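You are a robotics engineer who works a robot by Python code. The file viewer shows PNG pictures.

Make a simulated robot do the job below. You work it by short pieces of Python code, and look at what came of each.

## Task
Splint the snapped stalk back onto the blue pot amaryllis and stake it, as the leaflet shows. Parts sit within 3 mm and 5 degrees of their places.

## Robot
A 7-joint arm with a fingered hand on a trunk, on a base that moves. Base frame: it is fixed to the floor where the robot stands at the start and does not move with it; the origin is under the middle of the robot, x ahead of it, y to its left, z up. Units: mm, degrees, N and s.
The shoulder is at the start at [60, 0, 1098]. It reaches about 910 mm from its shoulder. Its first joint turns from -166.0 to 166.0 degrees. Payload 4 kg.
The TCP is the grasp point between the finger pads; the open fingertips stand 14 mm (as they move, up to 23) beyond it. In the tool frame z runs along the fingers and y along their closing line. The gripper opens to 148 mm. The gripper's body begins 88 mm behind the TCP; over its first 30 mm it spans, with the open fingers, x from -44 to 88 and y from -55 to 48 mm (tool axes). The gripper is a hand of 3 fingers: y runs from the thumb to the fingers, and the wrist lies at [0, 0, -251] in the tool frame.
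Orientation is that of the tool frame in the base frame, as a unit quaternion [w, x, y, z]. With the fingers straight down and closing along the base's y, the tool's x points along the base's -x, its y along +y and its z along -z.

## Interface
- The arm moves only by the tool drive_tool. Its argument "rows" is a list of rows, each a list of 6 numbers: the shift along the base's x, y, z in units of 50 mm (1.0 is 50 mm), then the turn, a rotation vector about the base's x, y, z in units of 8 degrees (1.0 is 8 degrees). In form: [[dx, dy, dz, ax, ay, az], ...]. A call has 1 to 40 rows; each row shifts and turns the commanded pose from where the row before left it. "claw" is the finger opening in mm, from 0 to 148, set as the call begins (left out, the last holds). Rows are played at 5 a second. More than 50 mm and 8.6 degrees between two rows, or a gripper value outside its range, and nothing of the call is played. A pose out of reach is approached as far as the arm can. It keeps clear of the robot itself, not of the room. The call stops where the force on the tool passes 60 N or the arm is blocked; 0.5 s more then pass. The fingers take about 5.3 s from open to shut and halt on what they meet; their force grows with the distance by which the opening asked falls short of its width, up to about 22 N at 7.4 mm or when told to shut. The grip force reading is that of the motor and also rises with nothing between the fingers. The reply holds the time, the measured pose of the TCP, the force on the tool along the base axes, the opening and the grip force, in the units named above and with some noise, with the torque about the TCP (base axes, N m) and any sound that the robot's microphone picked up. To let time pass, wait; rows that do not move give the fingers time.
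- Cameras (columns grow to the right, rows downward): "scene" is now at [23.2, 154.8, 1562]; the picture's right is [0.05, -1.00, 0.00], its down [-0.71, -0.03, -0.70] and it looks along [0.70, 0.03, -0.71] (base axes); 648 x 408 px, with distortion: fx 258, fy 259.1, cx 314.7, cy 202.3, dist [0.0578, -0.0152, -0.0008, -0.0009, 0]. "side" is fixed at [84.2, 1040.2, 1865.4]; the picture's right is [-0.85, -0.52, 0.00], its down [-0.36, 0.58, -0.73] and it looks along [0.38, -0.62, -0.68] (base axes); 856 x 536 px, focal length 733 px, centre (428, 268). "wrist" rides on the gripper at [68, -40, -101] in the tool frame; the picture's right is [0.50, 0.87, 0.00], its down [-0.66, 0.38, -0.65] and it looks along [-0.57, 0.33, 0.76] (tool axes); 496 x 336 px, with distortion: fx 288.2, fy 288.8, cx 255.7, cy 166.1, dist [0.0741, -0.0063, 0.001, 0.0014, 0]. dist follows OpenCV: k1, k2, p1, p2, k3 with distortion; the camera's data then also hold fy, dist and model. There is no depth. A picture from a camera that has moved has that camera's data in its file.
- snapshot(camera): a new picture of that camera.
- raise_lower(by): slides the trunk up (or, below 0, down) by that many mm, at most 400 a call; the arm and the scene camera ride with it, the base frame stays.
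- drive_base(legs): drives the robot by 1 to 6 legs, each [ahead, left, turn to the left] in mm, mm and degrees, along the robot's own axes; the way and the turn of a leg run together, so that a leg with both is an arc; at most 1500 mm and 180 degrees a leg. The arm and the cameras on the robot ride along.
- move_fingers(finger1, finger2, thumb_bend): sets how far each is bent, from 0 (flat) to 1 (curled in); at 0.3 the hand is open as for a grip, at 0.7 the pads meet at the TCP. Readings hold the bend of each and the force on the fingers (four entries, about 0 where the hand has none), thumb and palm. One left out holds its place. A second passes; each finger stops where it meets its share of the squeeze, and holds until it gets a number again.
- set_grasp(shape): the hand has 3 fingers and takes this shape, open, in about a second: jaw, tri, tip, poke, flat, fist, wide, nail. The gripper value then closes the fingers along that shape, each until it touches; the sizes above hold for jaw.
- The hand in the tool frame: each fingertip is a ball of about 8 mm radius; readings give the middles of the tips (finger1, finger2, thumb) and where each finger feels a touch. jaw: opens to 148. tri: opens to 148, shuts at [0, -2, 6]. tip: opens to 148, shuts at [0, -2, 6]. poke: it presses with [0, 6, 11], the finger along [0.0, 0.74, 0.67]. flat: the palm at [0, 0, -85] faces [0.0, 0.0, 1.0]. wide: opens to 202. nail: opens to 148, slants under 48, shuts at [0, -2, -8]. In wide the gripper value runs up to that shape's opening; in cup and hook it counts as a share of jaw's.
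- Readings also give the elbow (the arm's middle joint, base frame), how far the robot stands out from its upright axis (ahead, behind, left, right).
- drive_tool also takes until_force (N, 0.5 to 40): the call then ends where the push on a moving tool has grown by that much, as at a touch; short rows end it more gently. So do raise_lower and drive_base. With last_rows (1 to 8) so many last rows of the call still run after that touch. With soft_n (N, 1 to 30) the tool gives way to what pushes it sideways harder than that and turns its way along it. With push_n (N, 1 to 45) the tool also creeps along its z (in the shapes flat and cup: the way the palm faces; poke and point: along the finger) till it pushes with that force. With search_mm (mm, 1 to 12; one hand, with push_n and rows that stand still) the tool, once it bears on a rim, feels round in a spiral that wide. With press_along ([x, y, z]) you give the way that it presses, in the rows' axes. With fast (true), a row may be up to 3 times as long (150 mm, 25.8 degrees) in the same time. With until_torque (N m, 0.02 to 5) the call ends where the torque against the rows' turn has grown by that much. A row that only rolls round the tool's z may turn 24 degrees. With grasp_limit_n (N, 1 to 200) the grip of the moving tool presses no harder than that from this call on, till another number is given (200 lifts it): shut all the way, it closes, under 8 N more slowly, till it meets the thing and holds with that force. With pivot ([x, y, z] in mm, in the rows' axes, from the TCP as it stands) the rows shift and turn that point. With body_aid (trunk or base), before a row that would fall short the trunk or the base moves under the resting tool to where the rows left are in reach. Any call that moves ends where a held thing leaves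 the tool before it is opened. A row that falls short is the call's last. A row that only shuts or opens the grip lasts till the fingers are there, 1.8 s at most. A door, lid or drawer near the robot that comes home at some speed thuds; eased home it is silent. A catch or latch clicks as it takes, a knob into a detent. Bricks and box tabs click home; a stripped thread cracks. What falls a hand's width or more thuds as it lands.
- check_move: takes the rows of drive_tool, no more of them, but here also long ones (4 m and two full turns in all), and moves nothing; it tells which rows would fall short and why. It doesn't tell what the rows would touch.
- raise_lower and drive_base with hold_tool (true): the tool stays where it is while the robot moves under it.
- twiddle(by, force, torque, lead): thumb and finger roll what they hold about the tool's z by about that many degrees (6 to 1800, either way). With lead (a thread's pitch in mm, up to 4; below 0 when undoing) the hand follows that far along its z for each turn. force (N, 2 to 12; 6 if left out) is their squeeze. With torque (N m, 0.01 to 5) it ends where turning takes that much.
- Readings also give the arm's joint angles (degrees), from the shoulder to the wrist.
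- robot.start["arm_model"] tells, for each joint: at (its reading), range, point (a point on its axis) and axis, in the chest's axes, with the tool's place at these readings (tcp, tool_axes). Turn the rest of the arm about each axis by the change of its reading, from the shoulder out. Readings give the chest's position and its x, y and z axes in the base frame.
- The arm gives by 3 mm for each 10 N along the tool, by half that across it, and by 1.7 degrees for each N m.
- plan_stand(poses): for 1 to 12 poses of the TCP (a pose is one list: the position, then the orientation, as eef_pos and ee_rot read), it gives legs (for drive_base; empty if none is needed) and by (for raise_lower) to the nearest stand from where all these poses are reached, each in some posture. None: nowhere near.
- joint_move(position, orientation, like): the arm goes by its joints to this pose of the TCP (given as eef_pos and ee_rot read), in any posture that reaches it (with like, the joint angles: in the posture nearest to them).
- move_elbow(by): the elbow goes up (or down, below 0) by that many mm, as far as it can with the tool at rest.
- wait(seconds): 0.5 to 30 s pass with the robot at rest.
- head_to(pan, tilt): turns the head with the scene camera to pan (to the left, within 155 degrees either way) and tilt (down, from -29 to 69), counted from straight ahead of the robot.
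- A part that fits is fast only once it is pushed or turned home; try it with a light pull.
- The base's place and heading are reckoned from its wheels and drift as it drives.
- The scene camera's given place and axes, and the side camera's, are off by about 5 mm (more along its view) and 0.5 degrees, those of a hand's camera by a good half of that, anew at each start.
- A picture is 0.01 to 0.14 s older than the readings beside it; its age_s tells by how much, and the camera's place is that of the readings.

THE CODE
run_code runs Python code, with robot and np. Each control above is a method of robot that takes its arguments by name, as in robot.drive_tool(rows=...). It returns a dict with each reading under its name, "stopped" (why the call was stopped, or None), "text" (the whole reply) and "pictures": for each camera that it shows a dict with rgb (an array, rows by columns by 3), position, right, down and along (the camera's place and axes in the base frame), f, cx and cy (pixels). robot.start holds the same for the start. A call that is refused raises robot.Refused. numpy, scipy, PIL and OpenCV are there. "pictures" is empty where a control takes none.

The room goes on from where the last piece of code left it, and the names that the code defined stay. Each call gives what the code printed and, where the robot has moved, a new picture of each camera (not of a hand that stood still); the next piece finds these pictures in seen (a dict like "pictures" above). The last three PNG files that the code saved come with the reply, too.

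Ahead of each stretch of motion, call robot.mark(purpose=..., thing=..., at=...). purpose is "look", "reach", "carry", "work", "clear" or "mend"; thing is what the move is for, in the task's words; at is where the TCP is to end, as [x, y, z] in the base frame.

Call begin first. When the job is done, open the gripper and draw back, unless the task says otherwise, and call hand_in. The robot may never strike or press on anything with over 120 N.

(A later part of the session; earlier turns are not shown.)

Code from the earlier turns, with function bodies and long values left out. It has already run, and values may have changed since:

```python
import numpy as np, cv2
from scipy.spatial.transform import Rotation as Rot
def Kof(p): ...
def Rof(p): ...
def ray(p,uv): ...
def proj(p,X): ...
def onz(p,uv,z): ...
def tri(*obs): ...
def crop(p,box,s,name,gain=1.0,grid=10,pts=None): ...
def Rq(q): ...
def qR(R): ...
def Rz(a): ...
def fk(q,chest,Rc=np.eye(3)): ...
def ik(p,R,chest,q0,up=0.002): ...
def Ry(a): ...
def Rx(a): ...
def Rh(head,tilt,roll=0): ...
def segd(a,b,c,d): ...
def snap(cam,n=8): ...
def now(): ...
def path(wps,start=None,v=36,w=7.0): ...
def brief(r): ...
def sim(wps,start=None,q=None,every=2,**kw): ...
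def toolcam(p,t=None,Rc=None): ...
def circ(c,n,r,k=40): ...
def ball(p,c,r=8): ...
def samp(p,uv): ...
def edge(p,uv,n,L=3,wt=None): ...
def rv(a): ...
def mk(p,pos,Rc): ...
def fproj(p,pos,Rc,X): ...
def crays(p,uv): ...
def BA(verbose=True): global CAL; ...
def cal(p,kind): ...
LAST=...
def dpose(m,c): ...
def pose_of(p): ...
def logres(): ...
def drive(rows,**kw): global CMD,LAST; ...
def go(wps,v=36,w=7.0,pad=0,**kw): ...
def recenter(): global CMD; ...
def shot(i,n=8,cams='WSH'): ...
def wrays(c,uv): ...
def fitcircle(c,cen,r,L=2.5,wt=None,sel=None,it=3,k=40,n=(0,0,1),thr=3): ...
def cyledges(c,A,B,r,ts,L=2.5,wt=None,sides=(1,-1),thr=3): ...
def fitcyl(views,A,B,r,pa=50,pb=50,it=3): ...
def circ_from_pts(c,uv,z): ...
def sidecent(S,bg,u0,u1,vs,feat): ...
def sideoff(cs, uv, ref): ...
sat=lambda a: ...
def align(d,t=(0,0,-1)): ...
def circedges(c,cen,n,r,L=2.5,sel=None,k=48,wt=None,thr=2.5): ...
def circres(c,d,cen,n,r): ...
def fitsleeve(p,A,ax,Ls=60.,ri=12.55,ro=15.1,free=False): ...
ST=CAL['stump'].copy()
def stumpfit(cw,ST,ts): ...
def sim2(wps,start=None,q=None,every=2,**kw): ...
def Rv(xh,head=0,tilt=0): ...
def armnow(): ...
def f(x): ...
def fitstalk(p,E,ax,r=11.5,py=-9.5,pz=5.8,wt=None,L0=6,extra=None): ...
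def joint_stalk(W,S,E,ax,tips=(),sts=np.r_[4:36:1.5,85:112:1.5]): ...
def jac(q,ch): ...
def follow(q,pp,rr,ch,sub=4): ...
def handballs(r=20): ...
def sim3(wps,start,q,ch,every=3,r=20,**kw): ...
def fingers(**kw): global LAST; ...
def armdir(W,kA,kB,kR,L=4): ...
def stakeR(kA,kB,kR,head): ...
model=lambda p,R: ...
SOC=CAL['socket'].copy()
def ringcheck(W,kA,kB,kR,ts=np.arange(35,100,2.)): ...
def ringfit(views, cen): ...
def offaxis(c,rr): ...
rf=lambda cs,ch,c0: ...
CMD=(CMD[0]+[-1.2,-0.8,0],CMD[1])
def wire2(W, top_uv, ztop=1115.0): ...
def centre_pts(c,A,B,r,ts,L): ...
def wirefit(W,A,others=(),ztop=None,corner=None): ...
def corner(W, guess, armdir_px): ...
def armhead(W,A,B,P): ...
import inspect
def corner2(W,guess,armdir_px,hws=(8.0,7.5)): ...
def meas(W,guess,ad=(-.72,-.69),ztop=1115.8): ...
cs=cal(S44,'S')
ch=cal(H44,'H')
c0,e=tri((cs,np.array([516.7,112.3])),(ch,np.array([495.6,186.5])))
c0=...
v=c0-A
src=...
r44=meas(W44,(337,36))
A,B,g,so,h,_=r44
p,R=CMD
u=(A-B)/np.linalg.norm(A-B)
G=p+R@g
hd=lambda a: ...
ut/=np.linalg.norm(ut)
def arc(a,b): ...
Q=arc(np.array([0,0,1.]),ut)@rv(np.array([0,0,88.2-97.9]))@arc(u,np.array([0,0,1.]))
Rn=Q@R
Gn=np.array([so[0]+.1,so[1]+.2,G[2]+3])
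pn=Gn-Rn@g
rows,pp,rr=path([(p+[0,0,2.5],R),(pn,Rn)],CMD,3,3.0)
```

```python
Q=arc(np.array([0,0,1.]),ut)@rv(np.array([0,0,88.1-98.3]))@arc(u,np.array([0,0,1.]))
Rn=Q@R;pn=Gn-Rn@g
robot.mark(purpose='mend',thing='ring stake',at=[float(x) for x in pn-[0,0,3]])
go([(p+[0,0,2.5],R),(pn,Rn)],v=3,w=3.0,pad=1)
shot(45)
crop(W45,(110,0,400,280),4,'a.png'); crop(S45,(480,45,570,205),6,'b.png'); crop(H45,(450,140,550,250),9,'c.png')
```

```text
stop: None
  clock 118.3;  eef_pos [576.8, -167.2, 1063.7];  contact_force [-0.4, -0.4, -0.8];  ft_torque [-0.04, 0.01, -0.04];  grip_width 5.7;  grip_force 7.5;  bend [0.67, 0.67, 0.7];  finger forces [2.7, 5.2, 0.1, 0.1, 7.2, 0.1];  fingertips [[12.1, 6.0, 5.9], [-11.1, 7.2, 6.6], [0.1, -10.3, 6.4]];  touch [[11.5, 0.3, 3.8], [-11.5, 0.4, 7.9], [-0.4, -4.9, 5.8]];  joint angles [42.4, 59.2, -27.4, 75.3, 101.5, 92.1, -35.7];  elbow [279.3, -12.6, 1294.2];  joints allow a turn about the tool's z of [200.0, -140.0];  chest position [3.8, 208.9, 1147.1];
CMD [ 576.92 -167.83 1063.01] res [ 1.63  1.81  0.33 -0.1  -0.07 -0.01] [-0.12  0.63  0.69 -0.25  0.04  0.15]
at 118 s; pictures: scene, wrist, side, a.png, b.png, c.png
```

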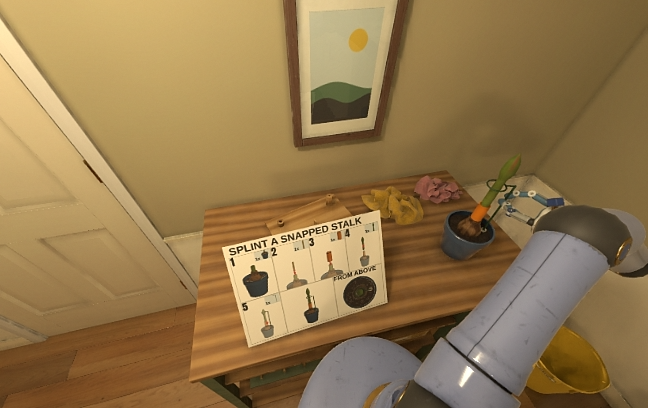

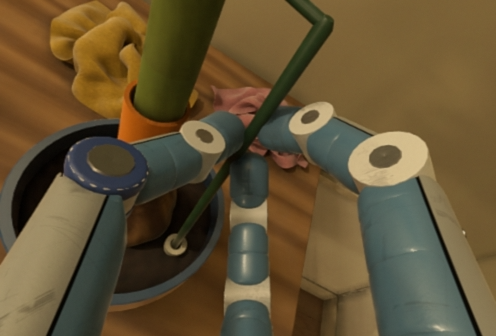

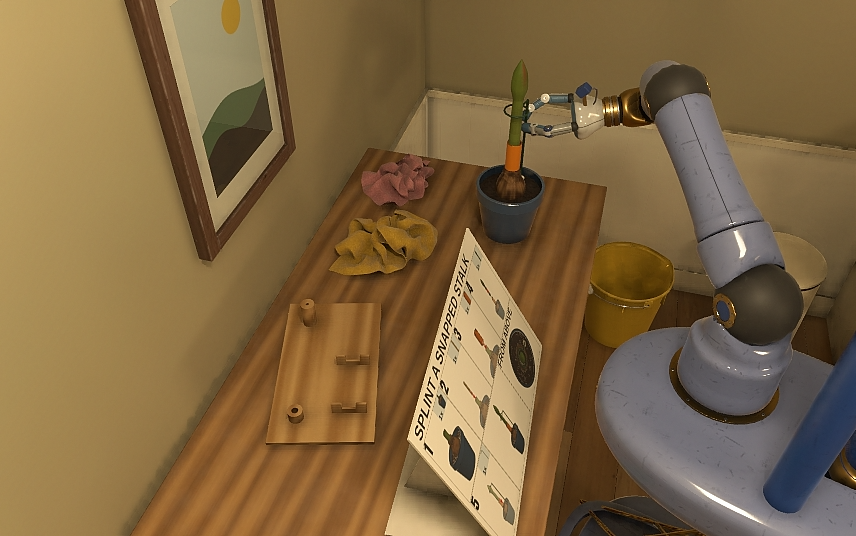

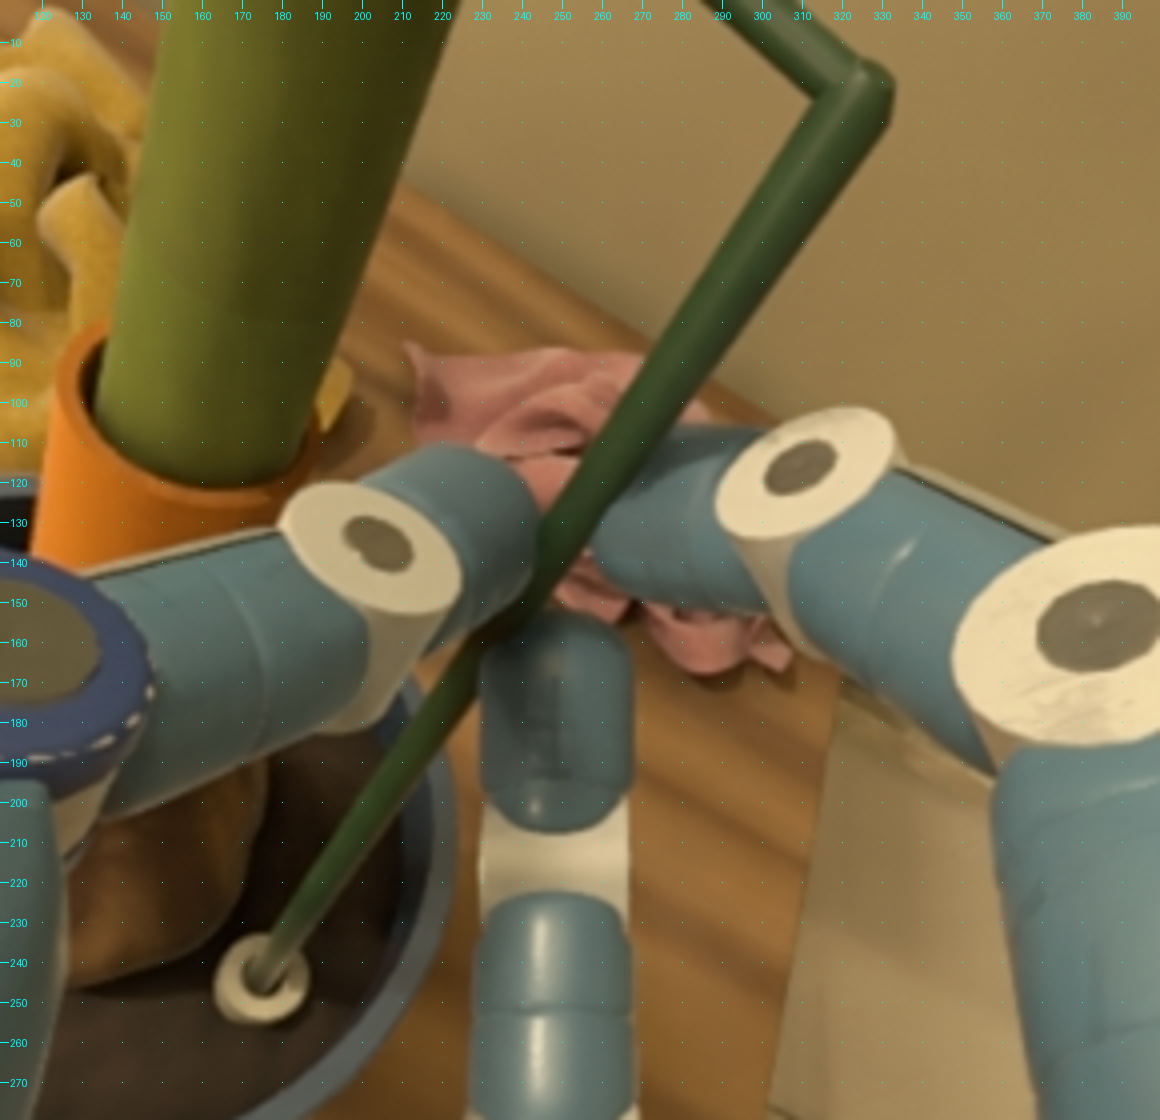

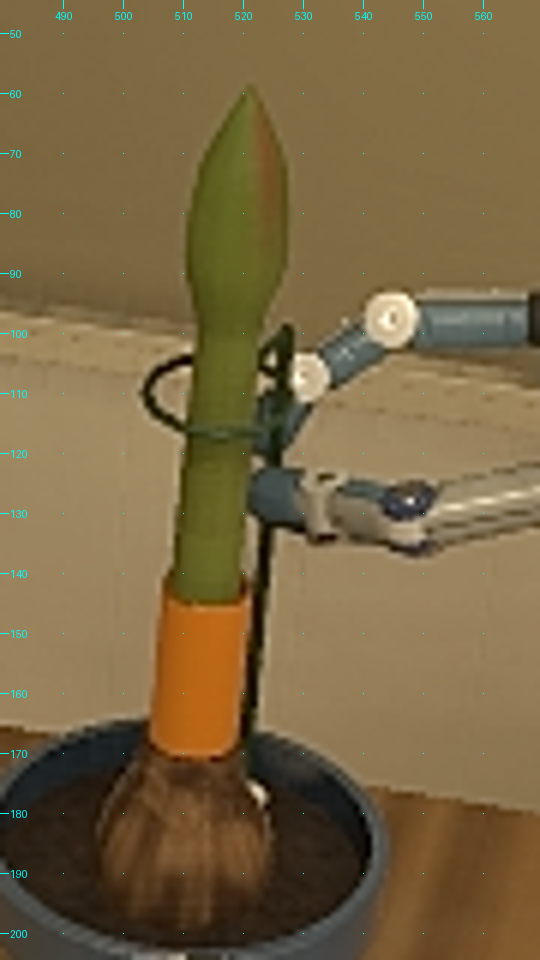

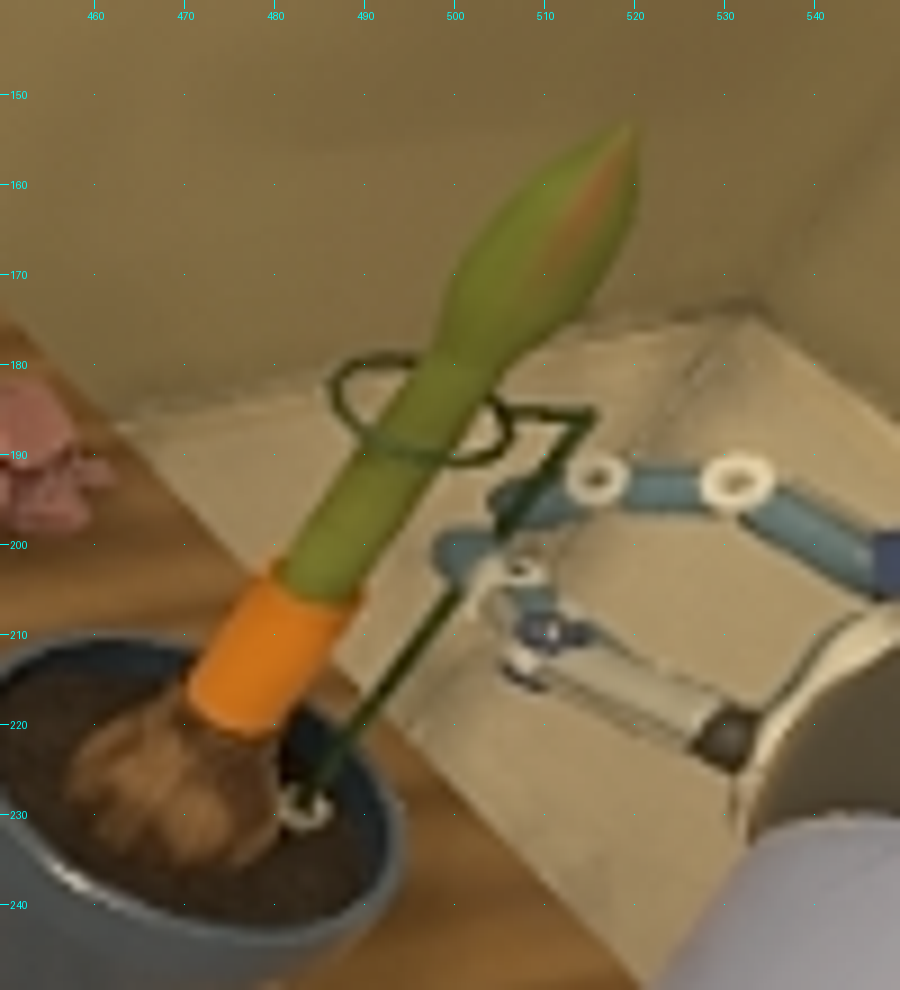

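```python
WPX=(252,128)
r45=meas(W45,(324,24),(-.76,-.65),ztop=1118.8)
cs=cal(S45,'S');ch=cal(H45,'H')
c0,e=tri((cs,np.array([515.7,110.3])),(ch,np.array([496.3,185.0])));print(c0,e)
c0[2]=1118
for i in range(2):
    x,n=rf(cs,ch,c0);print(x,n);c0=x[:3]
A=r45[0];v=c0-A;print('head',np.degrees(np.arctan2(v[1],v[0])),np.linalg.norm(v),'ring-ST',c0-ST)
print(tri((cs,np.array([527.2,99.3])),(ch,np.array([514.4,185.8]))), proj(cs,A),proj(ch,A))
print(dpose(now(),CMD),dpose(pose_of(W45),CMD))
```

```text
top [ 582.18 -162.56 1118.81] top-socket [  0.78   2.97 189.54] mouth-socket [-0.08  0.68] socket [ 581.4  -165.53  929.27] tool [ 0.   -1.87  6.66] 43 [-0.1  1.1  0.  -0.1 -0.1]
corner [324.44  24.42] head 88.28186037068257
[ 585.69 -117.08 1116.76] [array([-0., -0.]), array([-0.,  0.])]
[ 584.4  -115.91 1117.85   23.14] [19, 33]
[ 584.47 -116.   1117.73   23.15] [18, 33]
head 87.18314908125596 46.628606839906965 ring-ST [ 0.5   1.88 98.25]
(array([ 582.97, -162.59, 1118.17]), [array([0. , 0.3]), array([ 0.2, -0.2])]) [[527.63  99.47]] [[514.82 185.6 ]]
[ 1.63  1.81  0.33 -0.1  -0.07 -0.01] [0. 0. 0. 0. 0. 0.]
at 118 s; pictures: none, as the robot has not moved
```

```python
rows=[[-.2/50,-1.2/50,0,0,0,0],[-.2/50,-1.1/50,-.4/50,0,0,0]]+[[0,0,-.9/50,0,0,0]]*5+[[0]*6]*2
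drive(rows,until_force=4)
shot(46)
print(LAST['text'])
crop(W46,(110,0,400,280),4,'a.png'); crop(S46,(480,45,570,205),6,'b.png'); crop(H46,(450,140,550,250),9,'c.png')
```

```text
stop: None
  clock 120.3;  eef_pos [576.2, -169.4, 1059.3];  contact_force [0.4, -0.7, 2.6];  mean force [-0.25, -0.25, 2.34];  ft_torque [-0.01, -0.01, -0.02];  grip_width 5.6;  grip_force 7.7;  bend [0.67, 0.67, 0.7];  finger forces [2.8, 5.0, 0.0, 0.0, 7.4, 0.0];  fingertips [[12.9, 5.4, 5.6], [-11.1, 7.2, 6.6], [0.1, -10.3, 6.4]];  touch [[12.7, 0.0, 4.1], [-11.2, 1.5, 8.2], [-0.2, -4.7, 6.6]];  joint angles [42.9, 60.0, -27.2, 74.5, 101.5, 92.2, -35.8];  elbow [275.3, -14.8, 1288.2];  joints allow a turn about the tool's z of [200.0, -140.0];  chest position [3.6, 209.0, 1147.2];
CMD [ 576.52 -170.13 1058.11] res [ 0.57  1.03  1.47 -0.18 -0.1   0.09] [-0.32  0.73  1.19 -0.32 -0.07  0.06]
clock: 120.3
eef_pos: [576.2, -169.4, 1059.3]
ee_rot: [-0.161, 0.768, 0.156, 0.6]
contact_force: [0.4, -0.7, 2.6]
mean force: [-0.25, -0.25, 2.34]
ft_torque: [-0.01, -0.01, -0.02]
grip_width: 5.6
grip_force: 7.7
shape: fingers
bend: [0.67, 0.67, 0.7]
finger forces: [2.8, 5.0, 0.0, 0.0, 7.4, 0.0]
fingertips: [[12.9, 5.4, 5.6], [-11.1, 7.2, 6.6], [0.1, -10.3, 6.4]]
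touch: [[12.7, 0.0, 4.1], [-11.2, 1.5, 8.2], [-0.2, -4.7, 6.6]]
joint angles: [42.9, 60.0, -27.2, 74.5, 101.5, 92.2, -35.8]
elbow: [275.3, -14.8, 1288.2]
joints allow a turn about the tool's z of: [200.0, -140.0]
trunk travel left (down, up): [-583.0, 7.0]
robot x, y, heading: [1.1, 210.3, -0.1]
stands out: [596.0, 289.0, 332.0, 549.0]
chest position: [3.6, 209.0, 1147.2]
chest axes: [[1.0, -0.0026, 0.0001], [0.0026, 1.0, 0.0], [-0.0001, 0.0, 1.0]]
head pan, tilt: [2.6, 45.6]
at 120 s; pictures: scene, wrist, side, a.png, b.png, c.png
```

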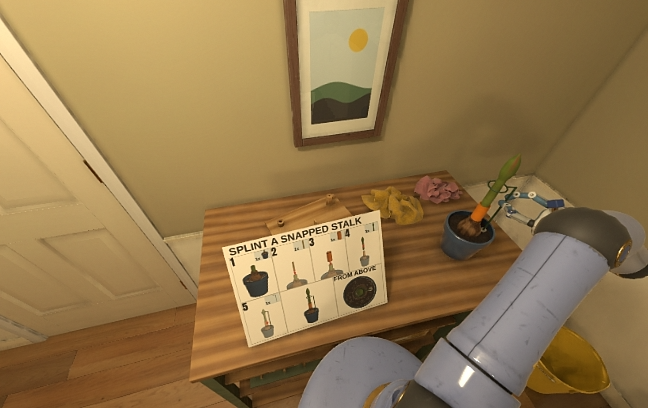

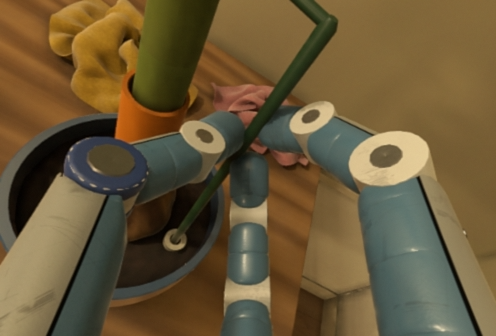

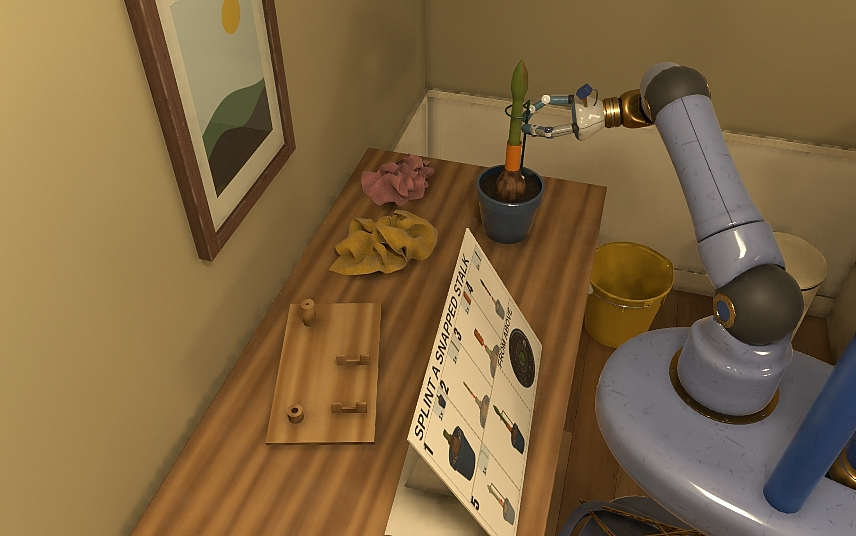

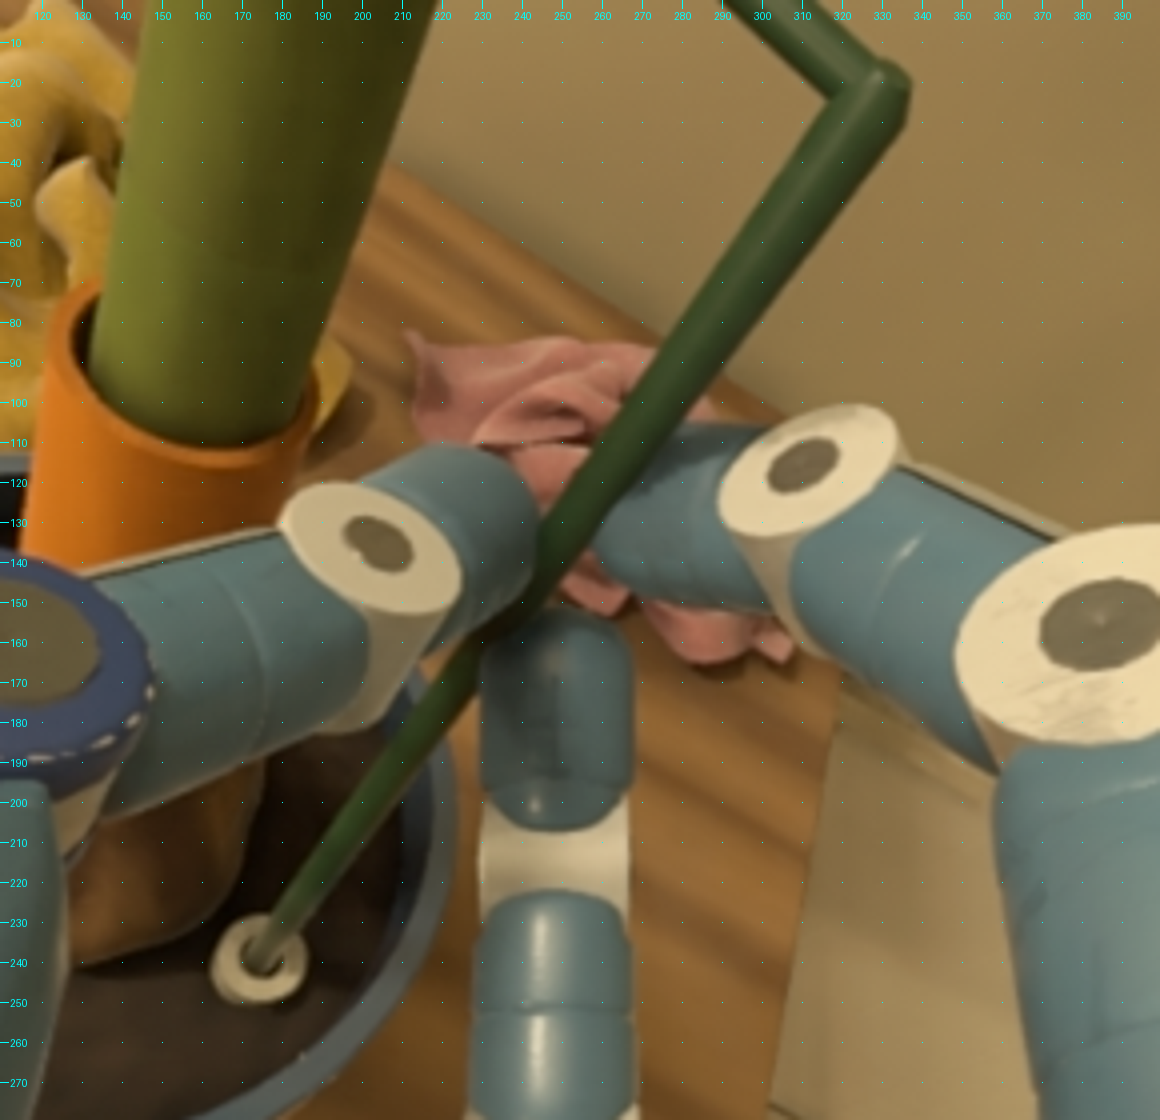

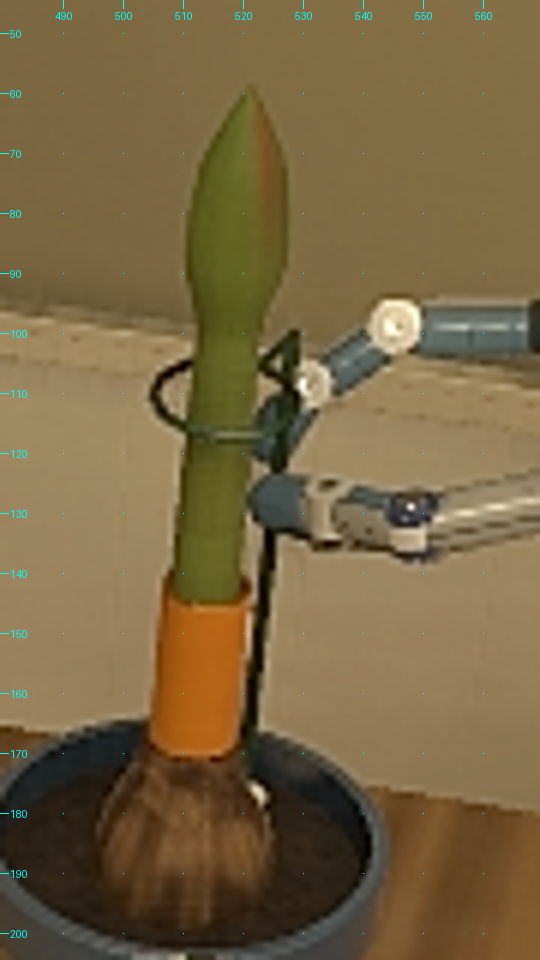

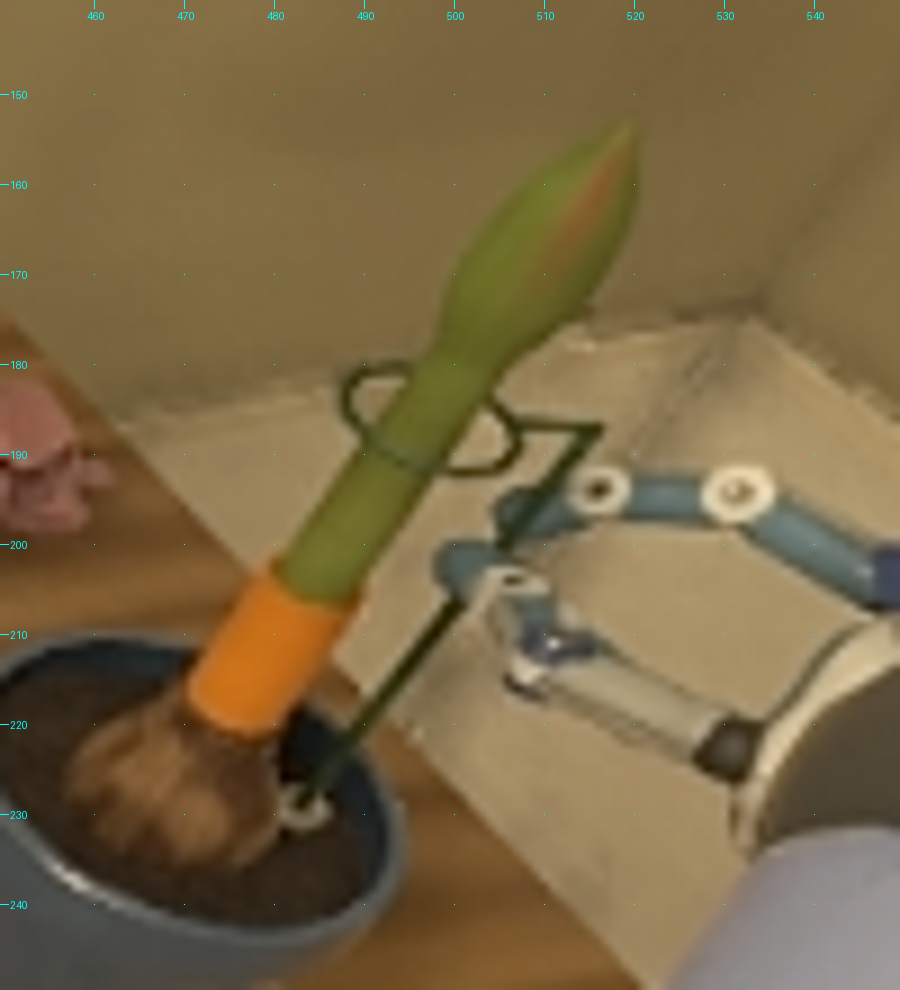

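```python
r46=meas(W46,(328,24),(-.76,-.65),ztop=1115.0)
cs=cal(S46,'S');ch=cal(H46,'H')
c0,e=tri((cs,np.array([517.0,110.4])),(ch,np.array([497.3,186.0])));print(c0,e)
c0[2]=1115.5
for i in range(2):
    x,n=rf(cs,ch,c0);print(x,n);c0=x[:3]
A=r46[0];v=c0-A;print('head',np.degrees(np.arctan2(v[1],v[0])),np.linalg.norm(v),'ring-ST',c0-ST)
print(tri((cs,np.array([528.3,100.0])),(ch,np.array([515.3,187.3]))), proj(cs,A),proj(ch,A))
```

```text
top [ 580.44 -165.94 1115.01] top-socket [ -1.1   -0.57 185.75] mouth-socket [-0.05  0.43] socket [ 581.54 -165.36  929.27] tool [ 0.   -2.14  5.93] 43 [-0.1  0.7  0.  -0.2 -0.1]
corner [328.37  24.69] head 87.45394984432875
[ 584.24 -120.31 1114.87] [array([0. , 0.2]), array([ 0.1, -0.1])]
[ 582.89 -119.12 1115.5    23.34] [15, 33]
[ 582.85 -119.12 1115.5    23.36] [15, 33]
head 87.04683855628045 46.88531569236738 ring-ST [-1.12 -1.23 96.01]
(array([ 582.3 , -167.28, 1113.9 ]), [array([0.1, 0.6]), array([ 0.3, -0.4])]) [[529.   100.65]] [[515.63 187.07]]
at 120 s; pictures: none, as the robot has not moved
```

```python
p,R=CMD;back=R[:,2].copy()
PEND=p-back*130;print(PEND)
robot.mark(purpose='clear',thing='ring stake',at=[float(x) for x in PEND])
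fingers(finger1=0.645,finger2=0.645,thumb_bend=0.645)
shot(47)
crop(W47,(110,0,400,280),4,'a.png'); crop(S47,(480,45,570,205),6,'b.png'); crop(H47,(450,140,550,250),9,'c.png')
```

```text
[ 463.23 -226.65 1087.6 ]
stop: None
  clock 121.3;  eef_pos [576.9, -169.2, 1059.6];  contact_force [-0.8, -0.4, -0.8];  mean force [-0.07, -0.28, 0.8];  ft_torque [-0.04, 0.03, 0.01];  grip_width 17.5;  grip_force 0.1;  bend [0.64, 0.64, 0.64];  finger forces [0.0, 0.1, 0.1, 0.0, 0.0, 0.0];  fingertips [[16.8, 9.2, 5.5], [-17.0, 9.7, 6.1], [-0.1, -19.2, 6.8]];  joint angles [42.9, 60.0, -27.2, 74.5, 101.5, 92.2, -35.8];  elbow [275.3, -14.8, 1288.2];  chest position [3.8, 208.9, 1147.1];
CMD [ 576.52 -170.13 1058.11] res [ 0.82  0.17  1.43 -0.11 -0.01  0.1 ] [ 0.38  0.93  1.49 -0.23 -0.14 -0.04]
at 121 s; pictures: scene, wrist, side, a.png, b.png, c.png
```

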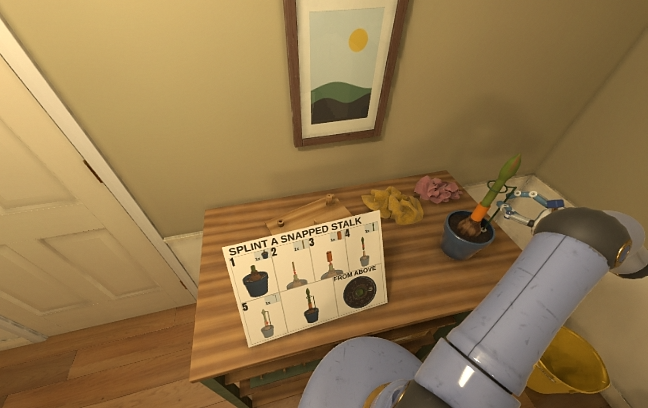

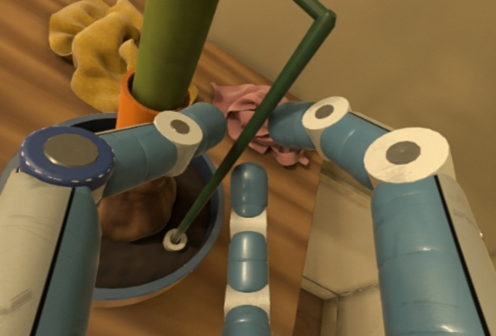

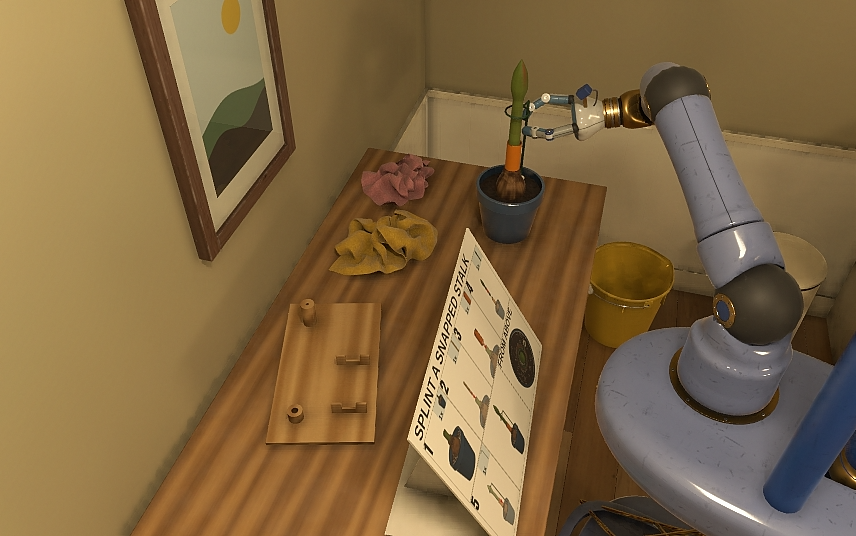

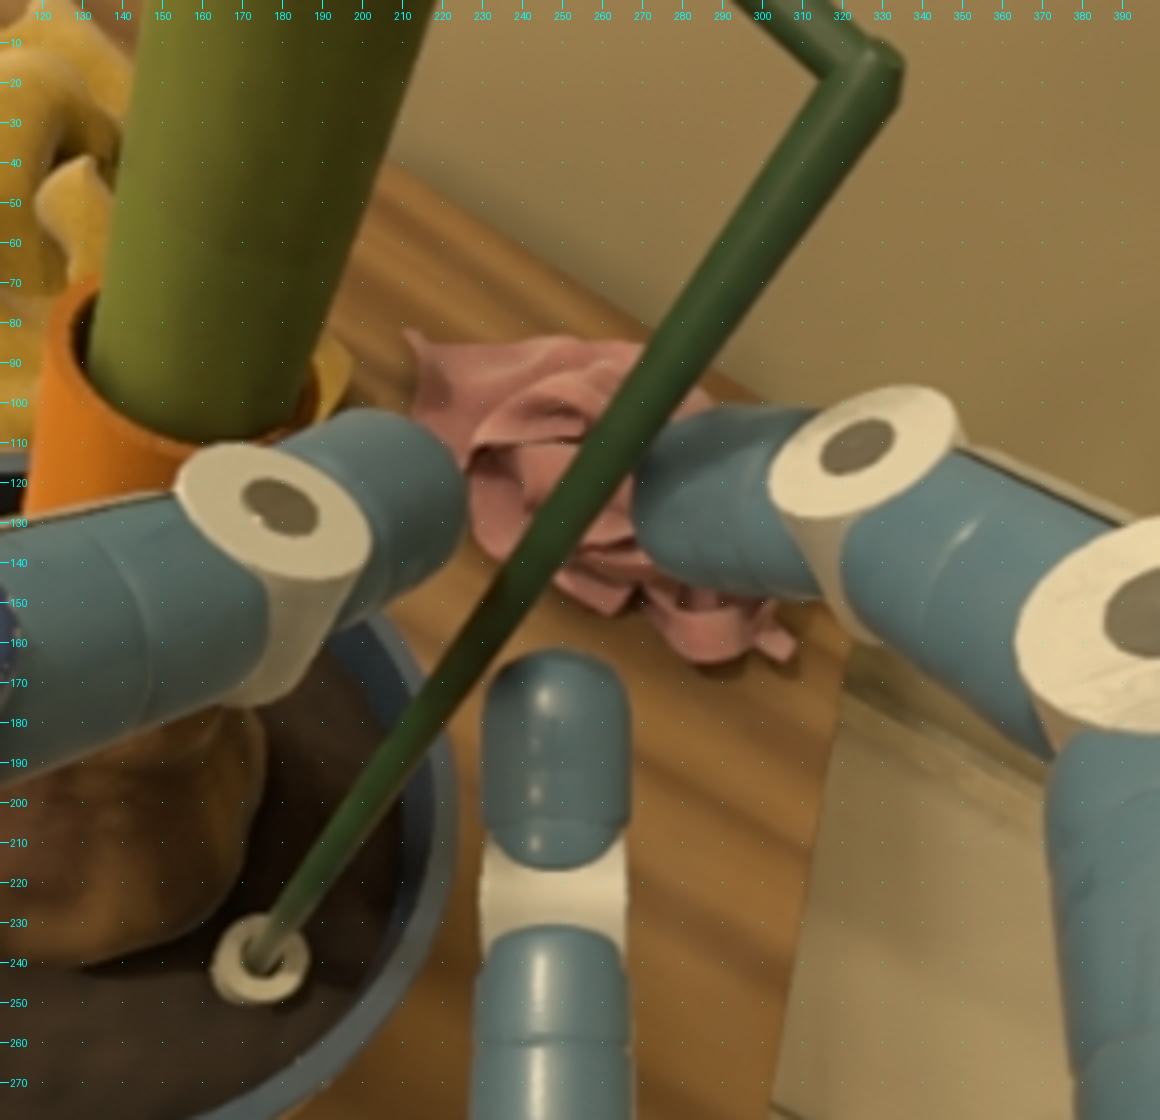

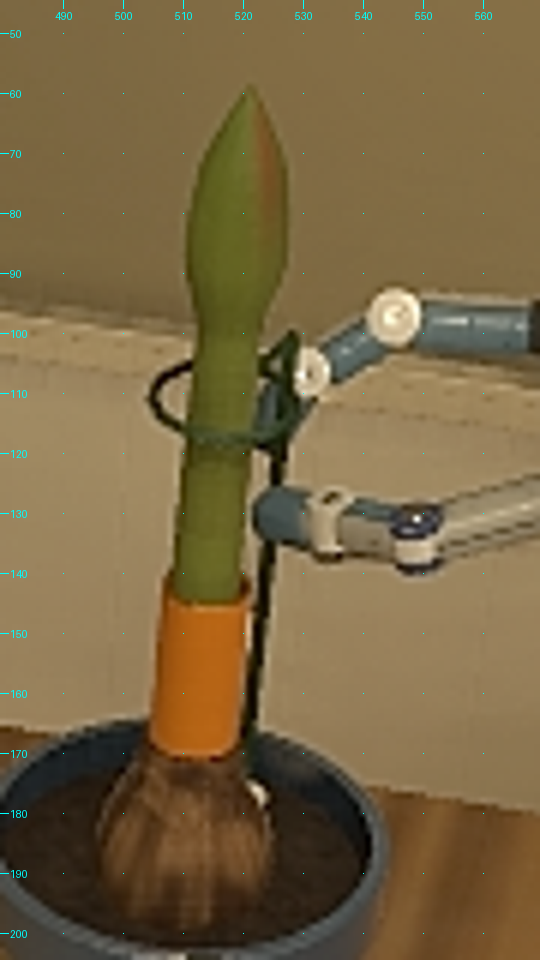

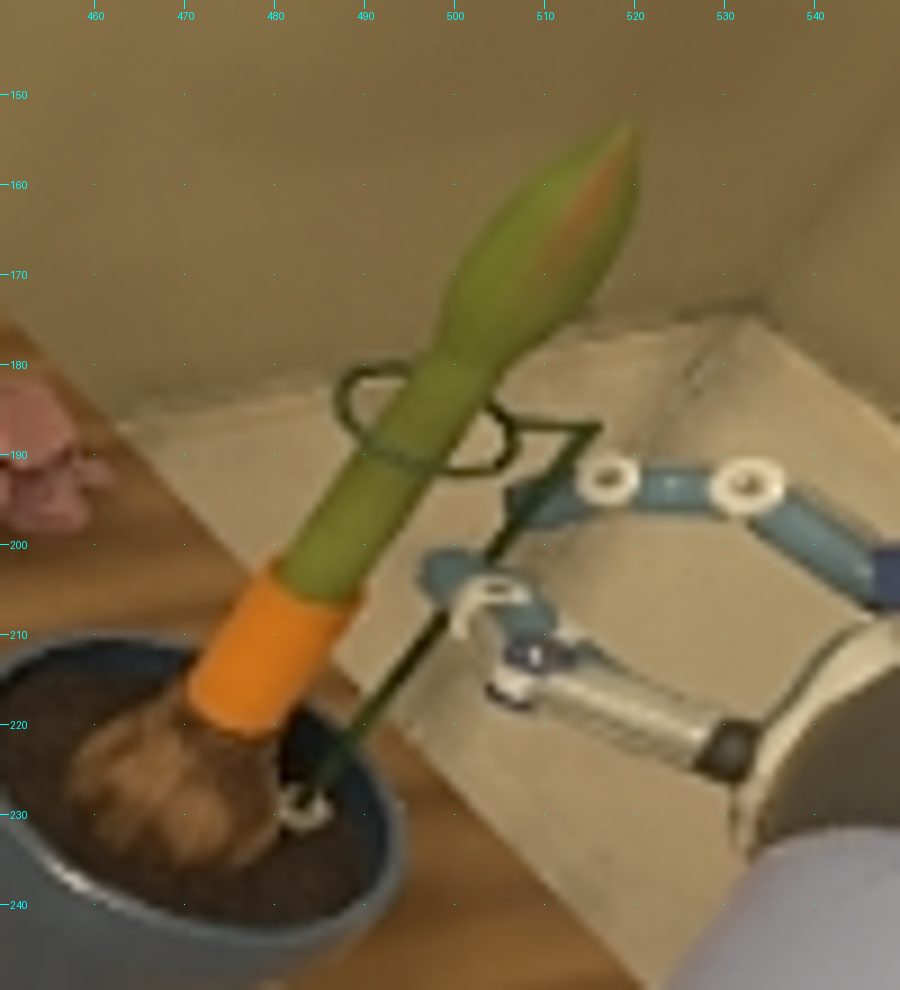

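```python
r47=meas(W47,(327,19),(-.76,-.65),ztop=1115.0)
rows1=[list(-back*s/50)+[0,0,0] for s in (5,12,20)]
rows2=[list(-back*s/50)+[0,0,0] for s in (20,20,18,14,10,7,4)]
ck=robot.check_move(rows=[[float(x) for x in r] for r in rows1+rows2])['text'];print(ck)
if 'every row is in reach' in ck and abs(r47[4]-88.1)<3.5:
    drive(rows1)
    if not LAST['stopped']: drive(rows2,claw=70)
    shot(48)
    crop(W48,(60,0,400,300),3,'a.png'); crop(S48,(480,45,570,205),6,'b.png'); crop(H48,(450,140,550,250),9,'c.png')
```

```text
top [ 582.51 -164.45 1115.01] top-socket [  0.83   1.   185.74] mouth-socket [-0.08  0.68] socket [ 581.68 -165.46  929.27] tool [ 0.   -2.45  7.75] 43 [-0.1  1.1  0.  -0.1 -0.1]
corner [326.72  19.2 ] head 92.10985191293179
every row is in reach
fingertips at the last pose, as now bent (base frame): [[476.0, -231.0, 1103.0], [469.0, -233.0, 1070.0], [460.0, -206.0, 1088.0]]
at 121 s; pictures: scene, wrist, side
```

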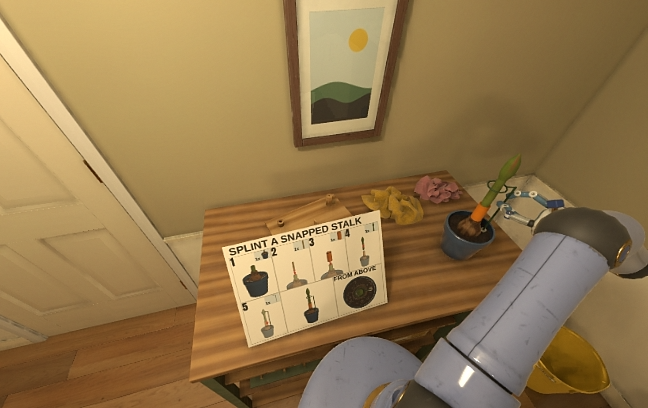

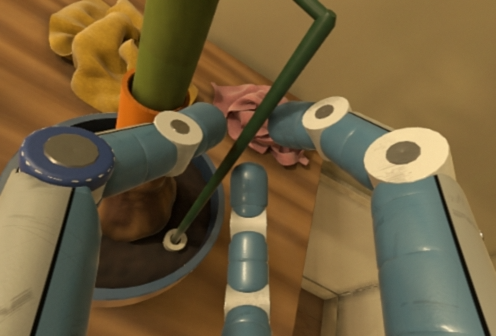

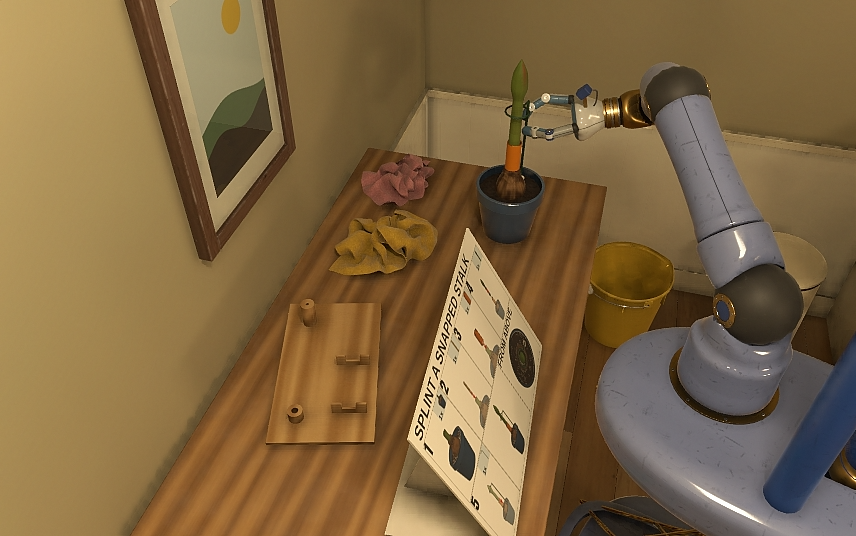

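```python
cs=cal(S47,'S');ch=cal(H47,'H')
c0=np.array([583.5,-118,1115.3])
for i in range(2):
    x,n=rf(cs,ch,c0);print(x,n);c0=x[:3]
A=r47[0];v=c0-A;print('head',np.degrees(np.arctan2(v[1],v[0])),np.linalg.norm(v),'ring-ST',c0-ST)
X=circ(c0,[0,0,1],x[3],60)
crop(S47,(495,85,545,135),16,'b.png',pts=np.r_[proj(cs,X),proj(cs,A)]); crop(H47,(475,165,525,210),16,'c.png',pts=np.r_[proj(ch,X),proj(ch,A)])
crop(W47,(275,0,345,50),14,'a.png',pts=r47[-1])
```

```text
[ 583.   -118.27 1115.2    23.31] [16, 33]
[ 583.03 -118.34 1115.15   23.31] [15, 33]
head 89.35249891434763 46.1146348626355 ring-ST [-0.94 -0.46 95.67]
at 121 s; pictures: b.png, c.png, a.png
```

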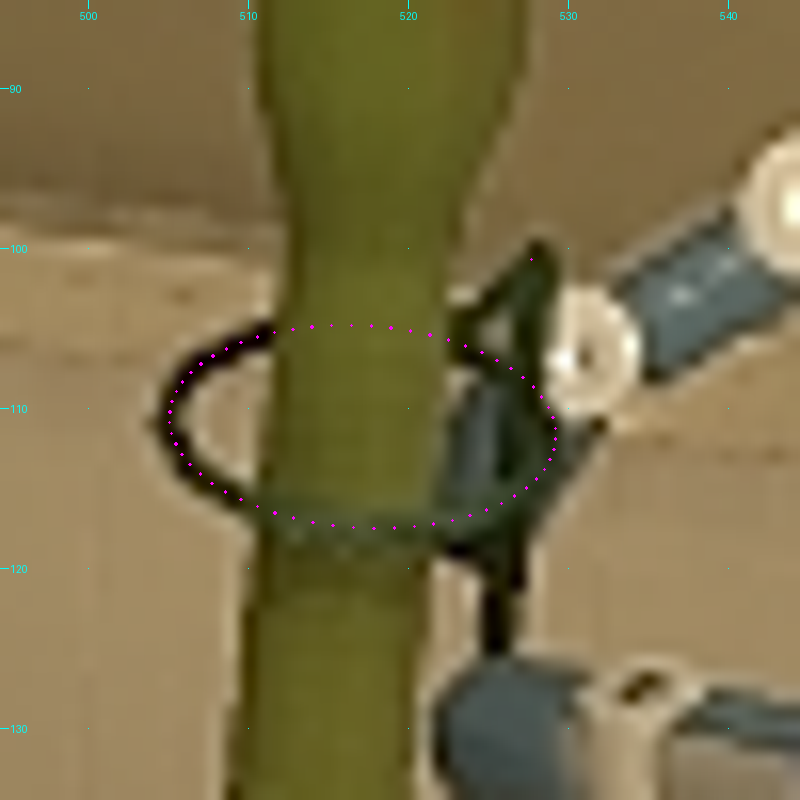

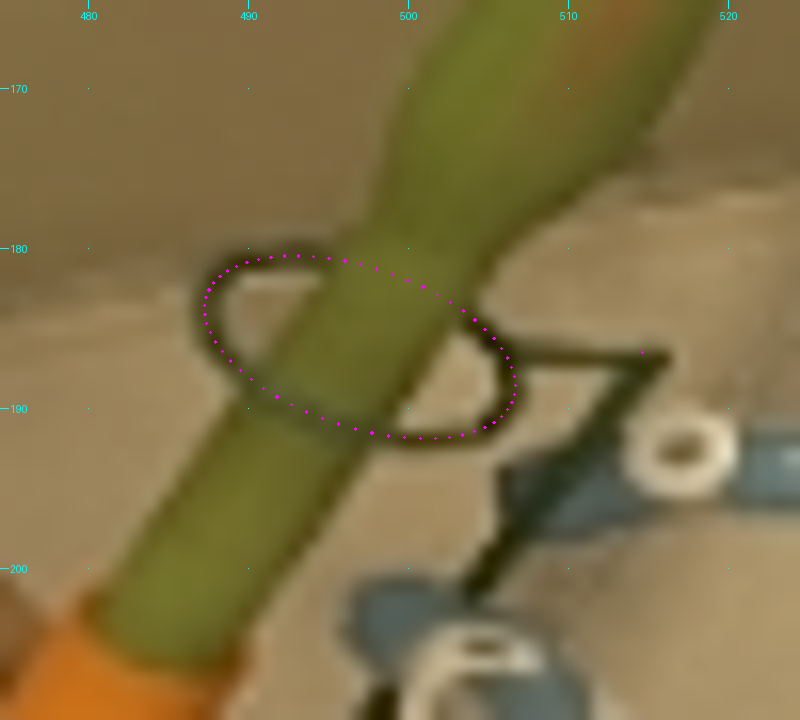

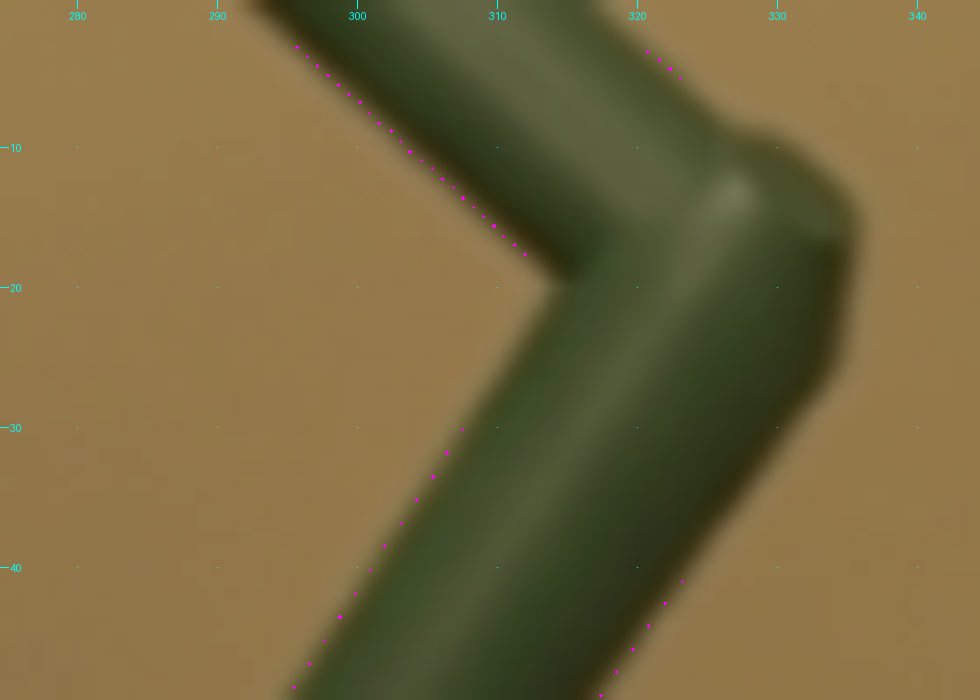

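```python
drive(rows1)
if not LAST['stopped']: drive(rows2,claw=70)
shot(48)
crop(W48,(60,0,400,300),3,'a.png'); crop(S48,(480,45,570,205),6,'b.png'); crop(H48,(450,140,550,250),9,'c.png')
```

```text
stop: None
  clock 122.3;  eef_pos [544.5, -186.4, 1065.6];  contact_force [0.5, 0.3, 0.5];  ft_torque [-0.01, 0.01, 0.02];  grip_width 17.8;  grip_force 0.0;  bend [0.64, 0.64, 0.64];  finger forces [0.0, 0.0, 0.0, 0.0, 0.1, 0.0];  fingertips [[16.2, 8.7, 6.4], [-17.0, 9.7, 6.1], [-0.1, -19.2, 6.8]];  joint angles [45.9, 59.0, -27.9, 75.4, 99.3, 95.2, -36.4];  elbow [261.4, -21.7, 1291.8];  joints allow a turn about the tool's z of [200.0, -140.0];  chest position [4.0, 209.0, 1147.1];
CMD [ 544.28 -186.21 1066.51] res [ 0.79  1.21 -0.65 -0.18 -0.14  0.08] [ 0.22 -0.19 -0.91 -0.34 -0.07 -0.09]
stop: None
  clock 124.3;  eef_pos [464.2, -226.0, 1088.4];  contact_force [0.9, -0.1, 0.2];  ft_torque [-0.02, -0.02, 0.02];  grip_width 69.3;  grip_force 0.1;  bend [0.51, 0.51, 0.51];  finger forces [0.0, 0.0, 0.0, 0.1, 0.1, 0.0];  fingertips [[37.3, 21.2, 6.1], [-36.0, 22.5, 5.5], [0.1, -42.8, 6.6]];  joint angles [55.4, 57.5, -27.8, 73.5, 93.1, 102.1, -36.3];  elbow [221.6, -51.8, 1298.3];  joints allow a turn about the tool's z of [200.0, -130.0];  chest position [3.8, 208.8, 1147.0];
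CMD [ 463.23 -226.65 1087.6 ] res [ 0.92  0.25  1.02 -0.09 -0.12 -0.07] [ 0.97  0.65  0.8  -0.27  0.02 -0.04]
at 124 s; pictures: scene, wrist, side, a.png, b.png, c.png
```

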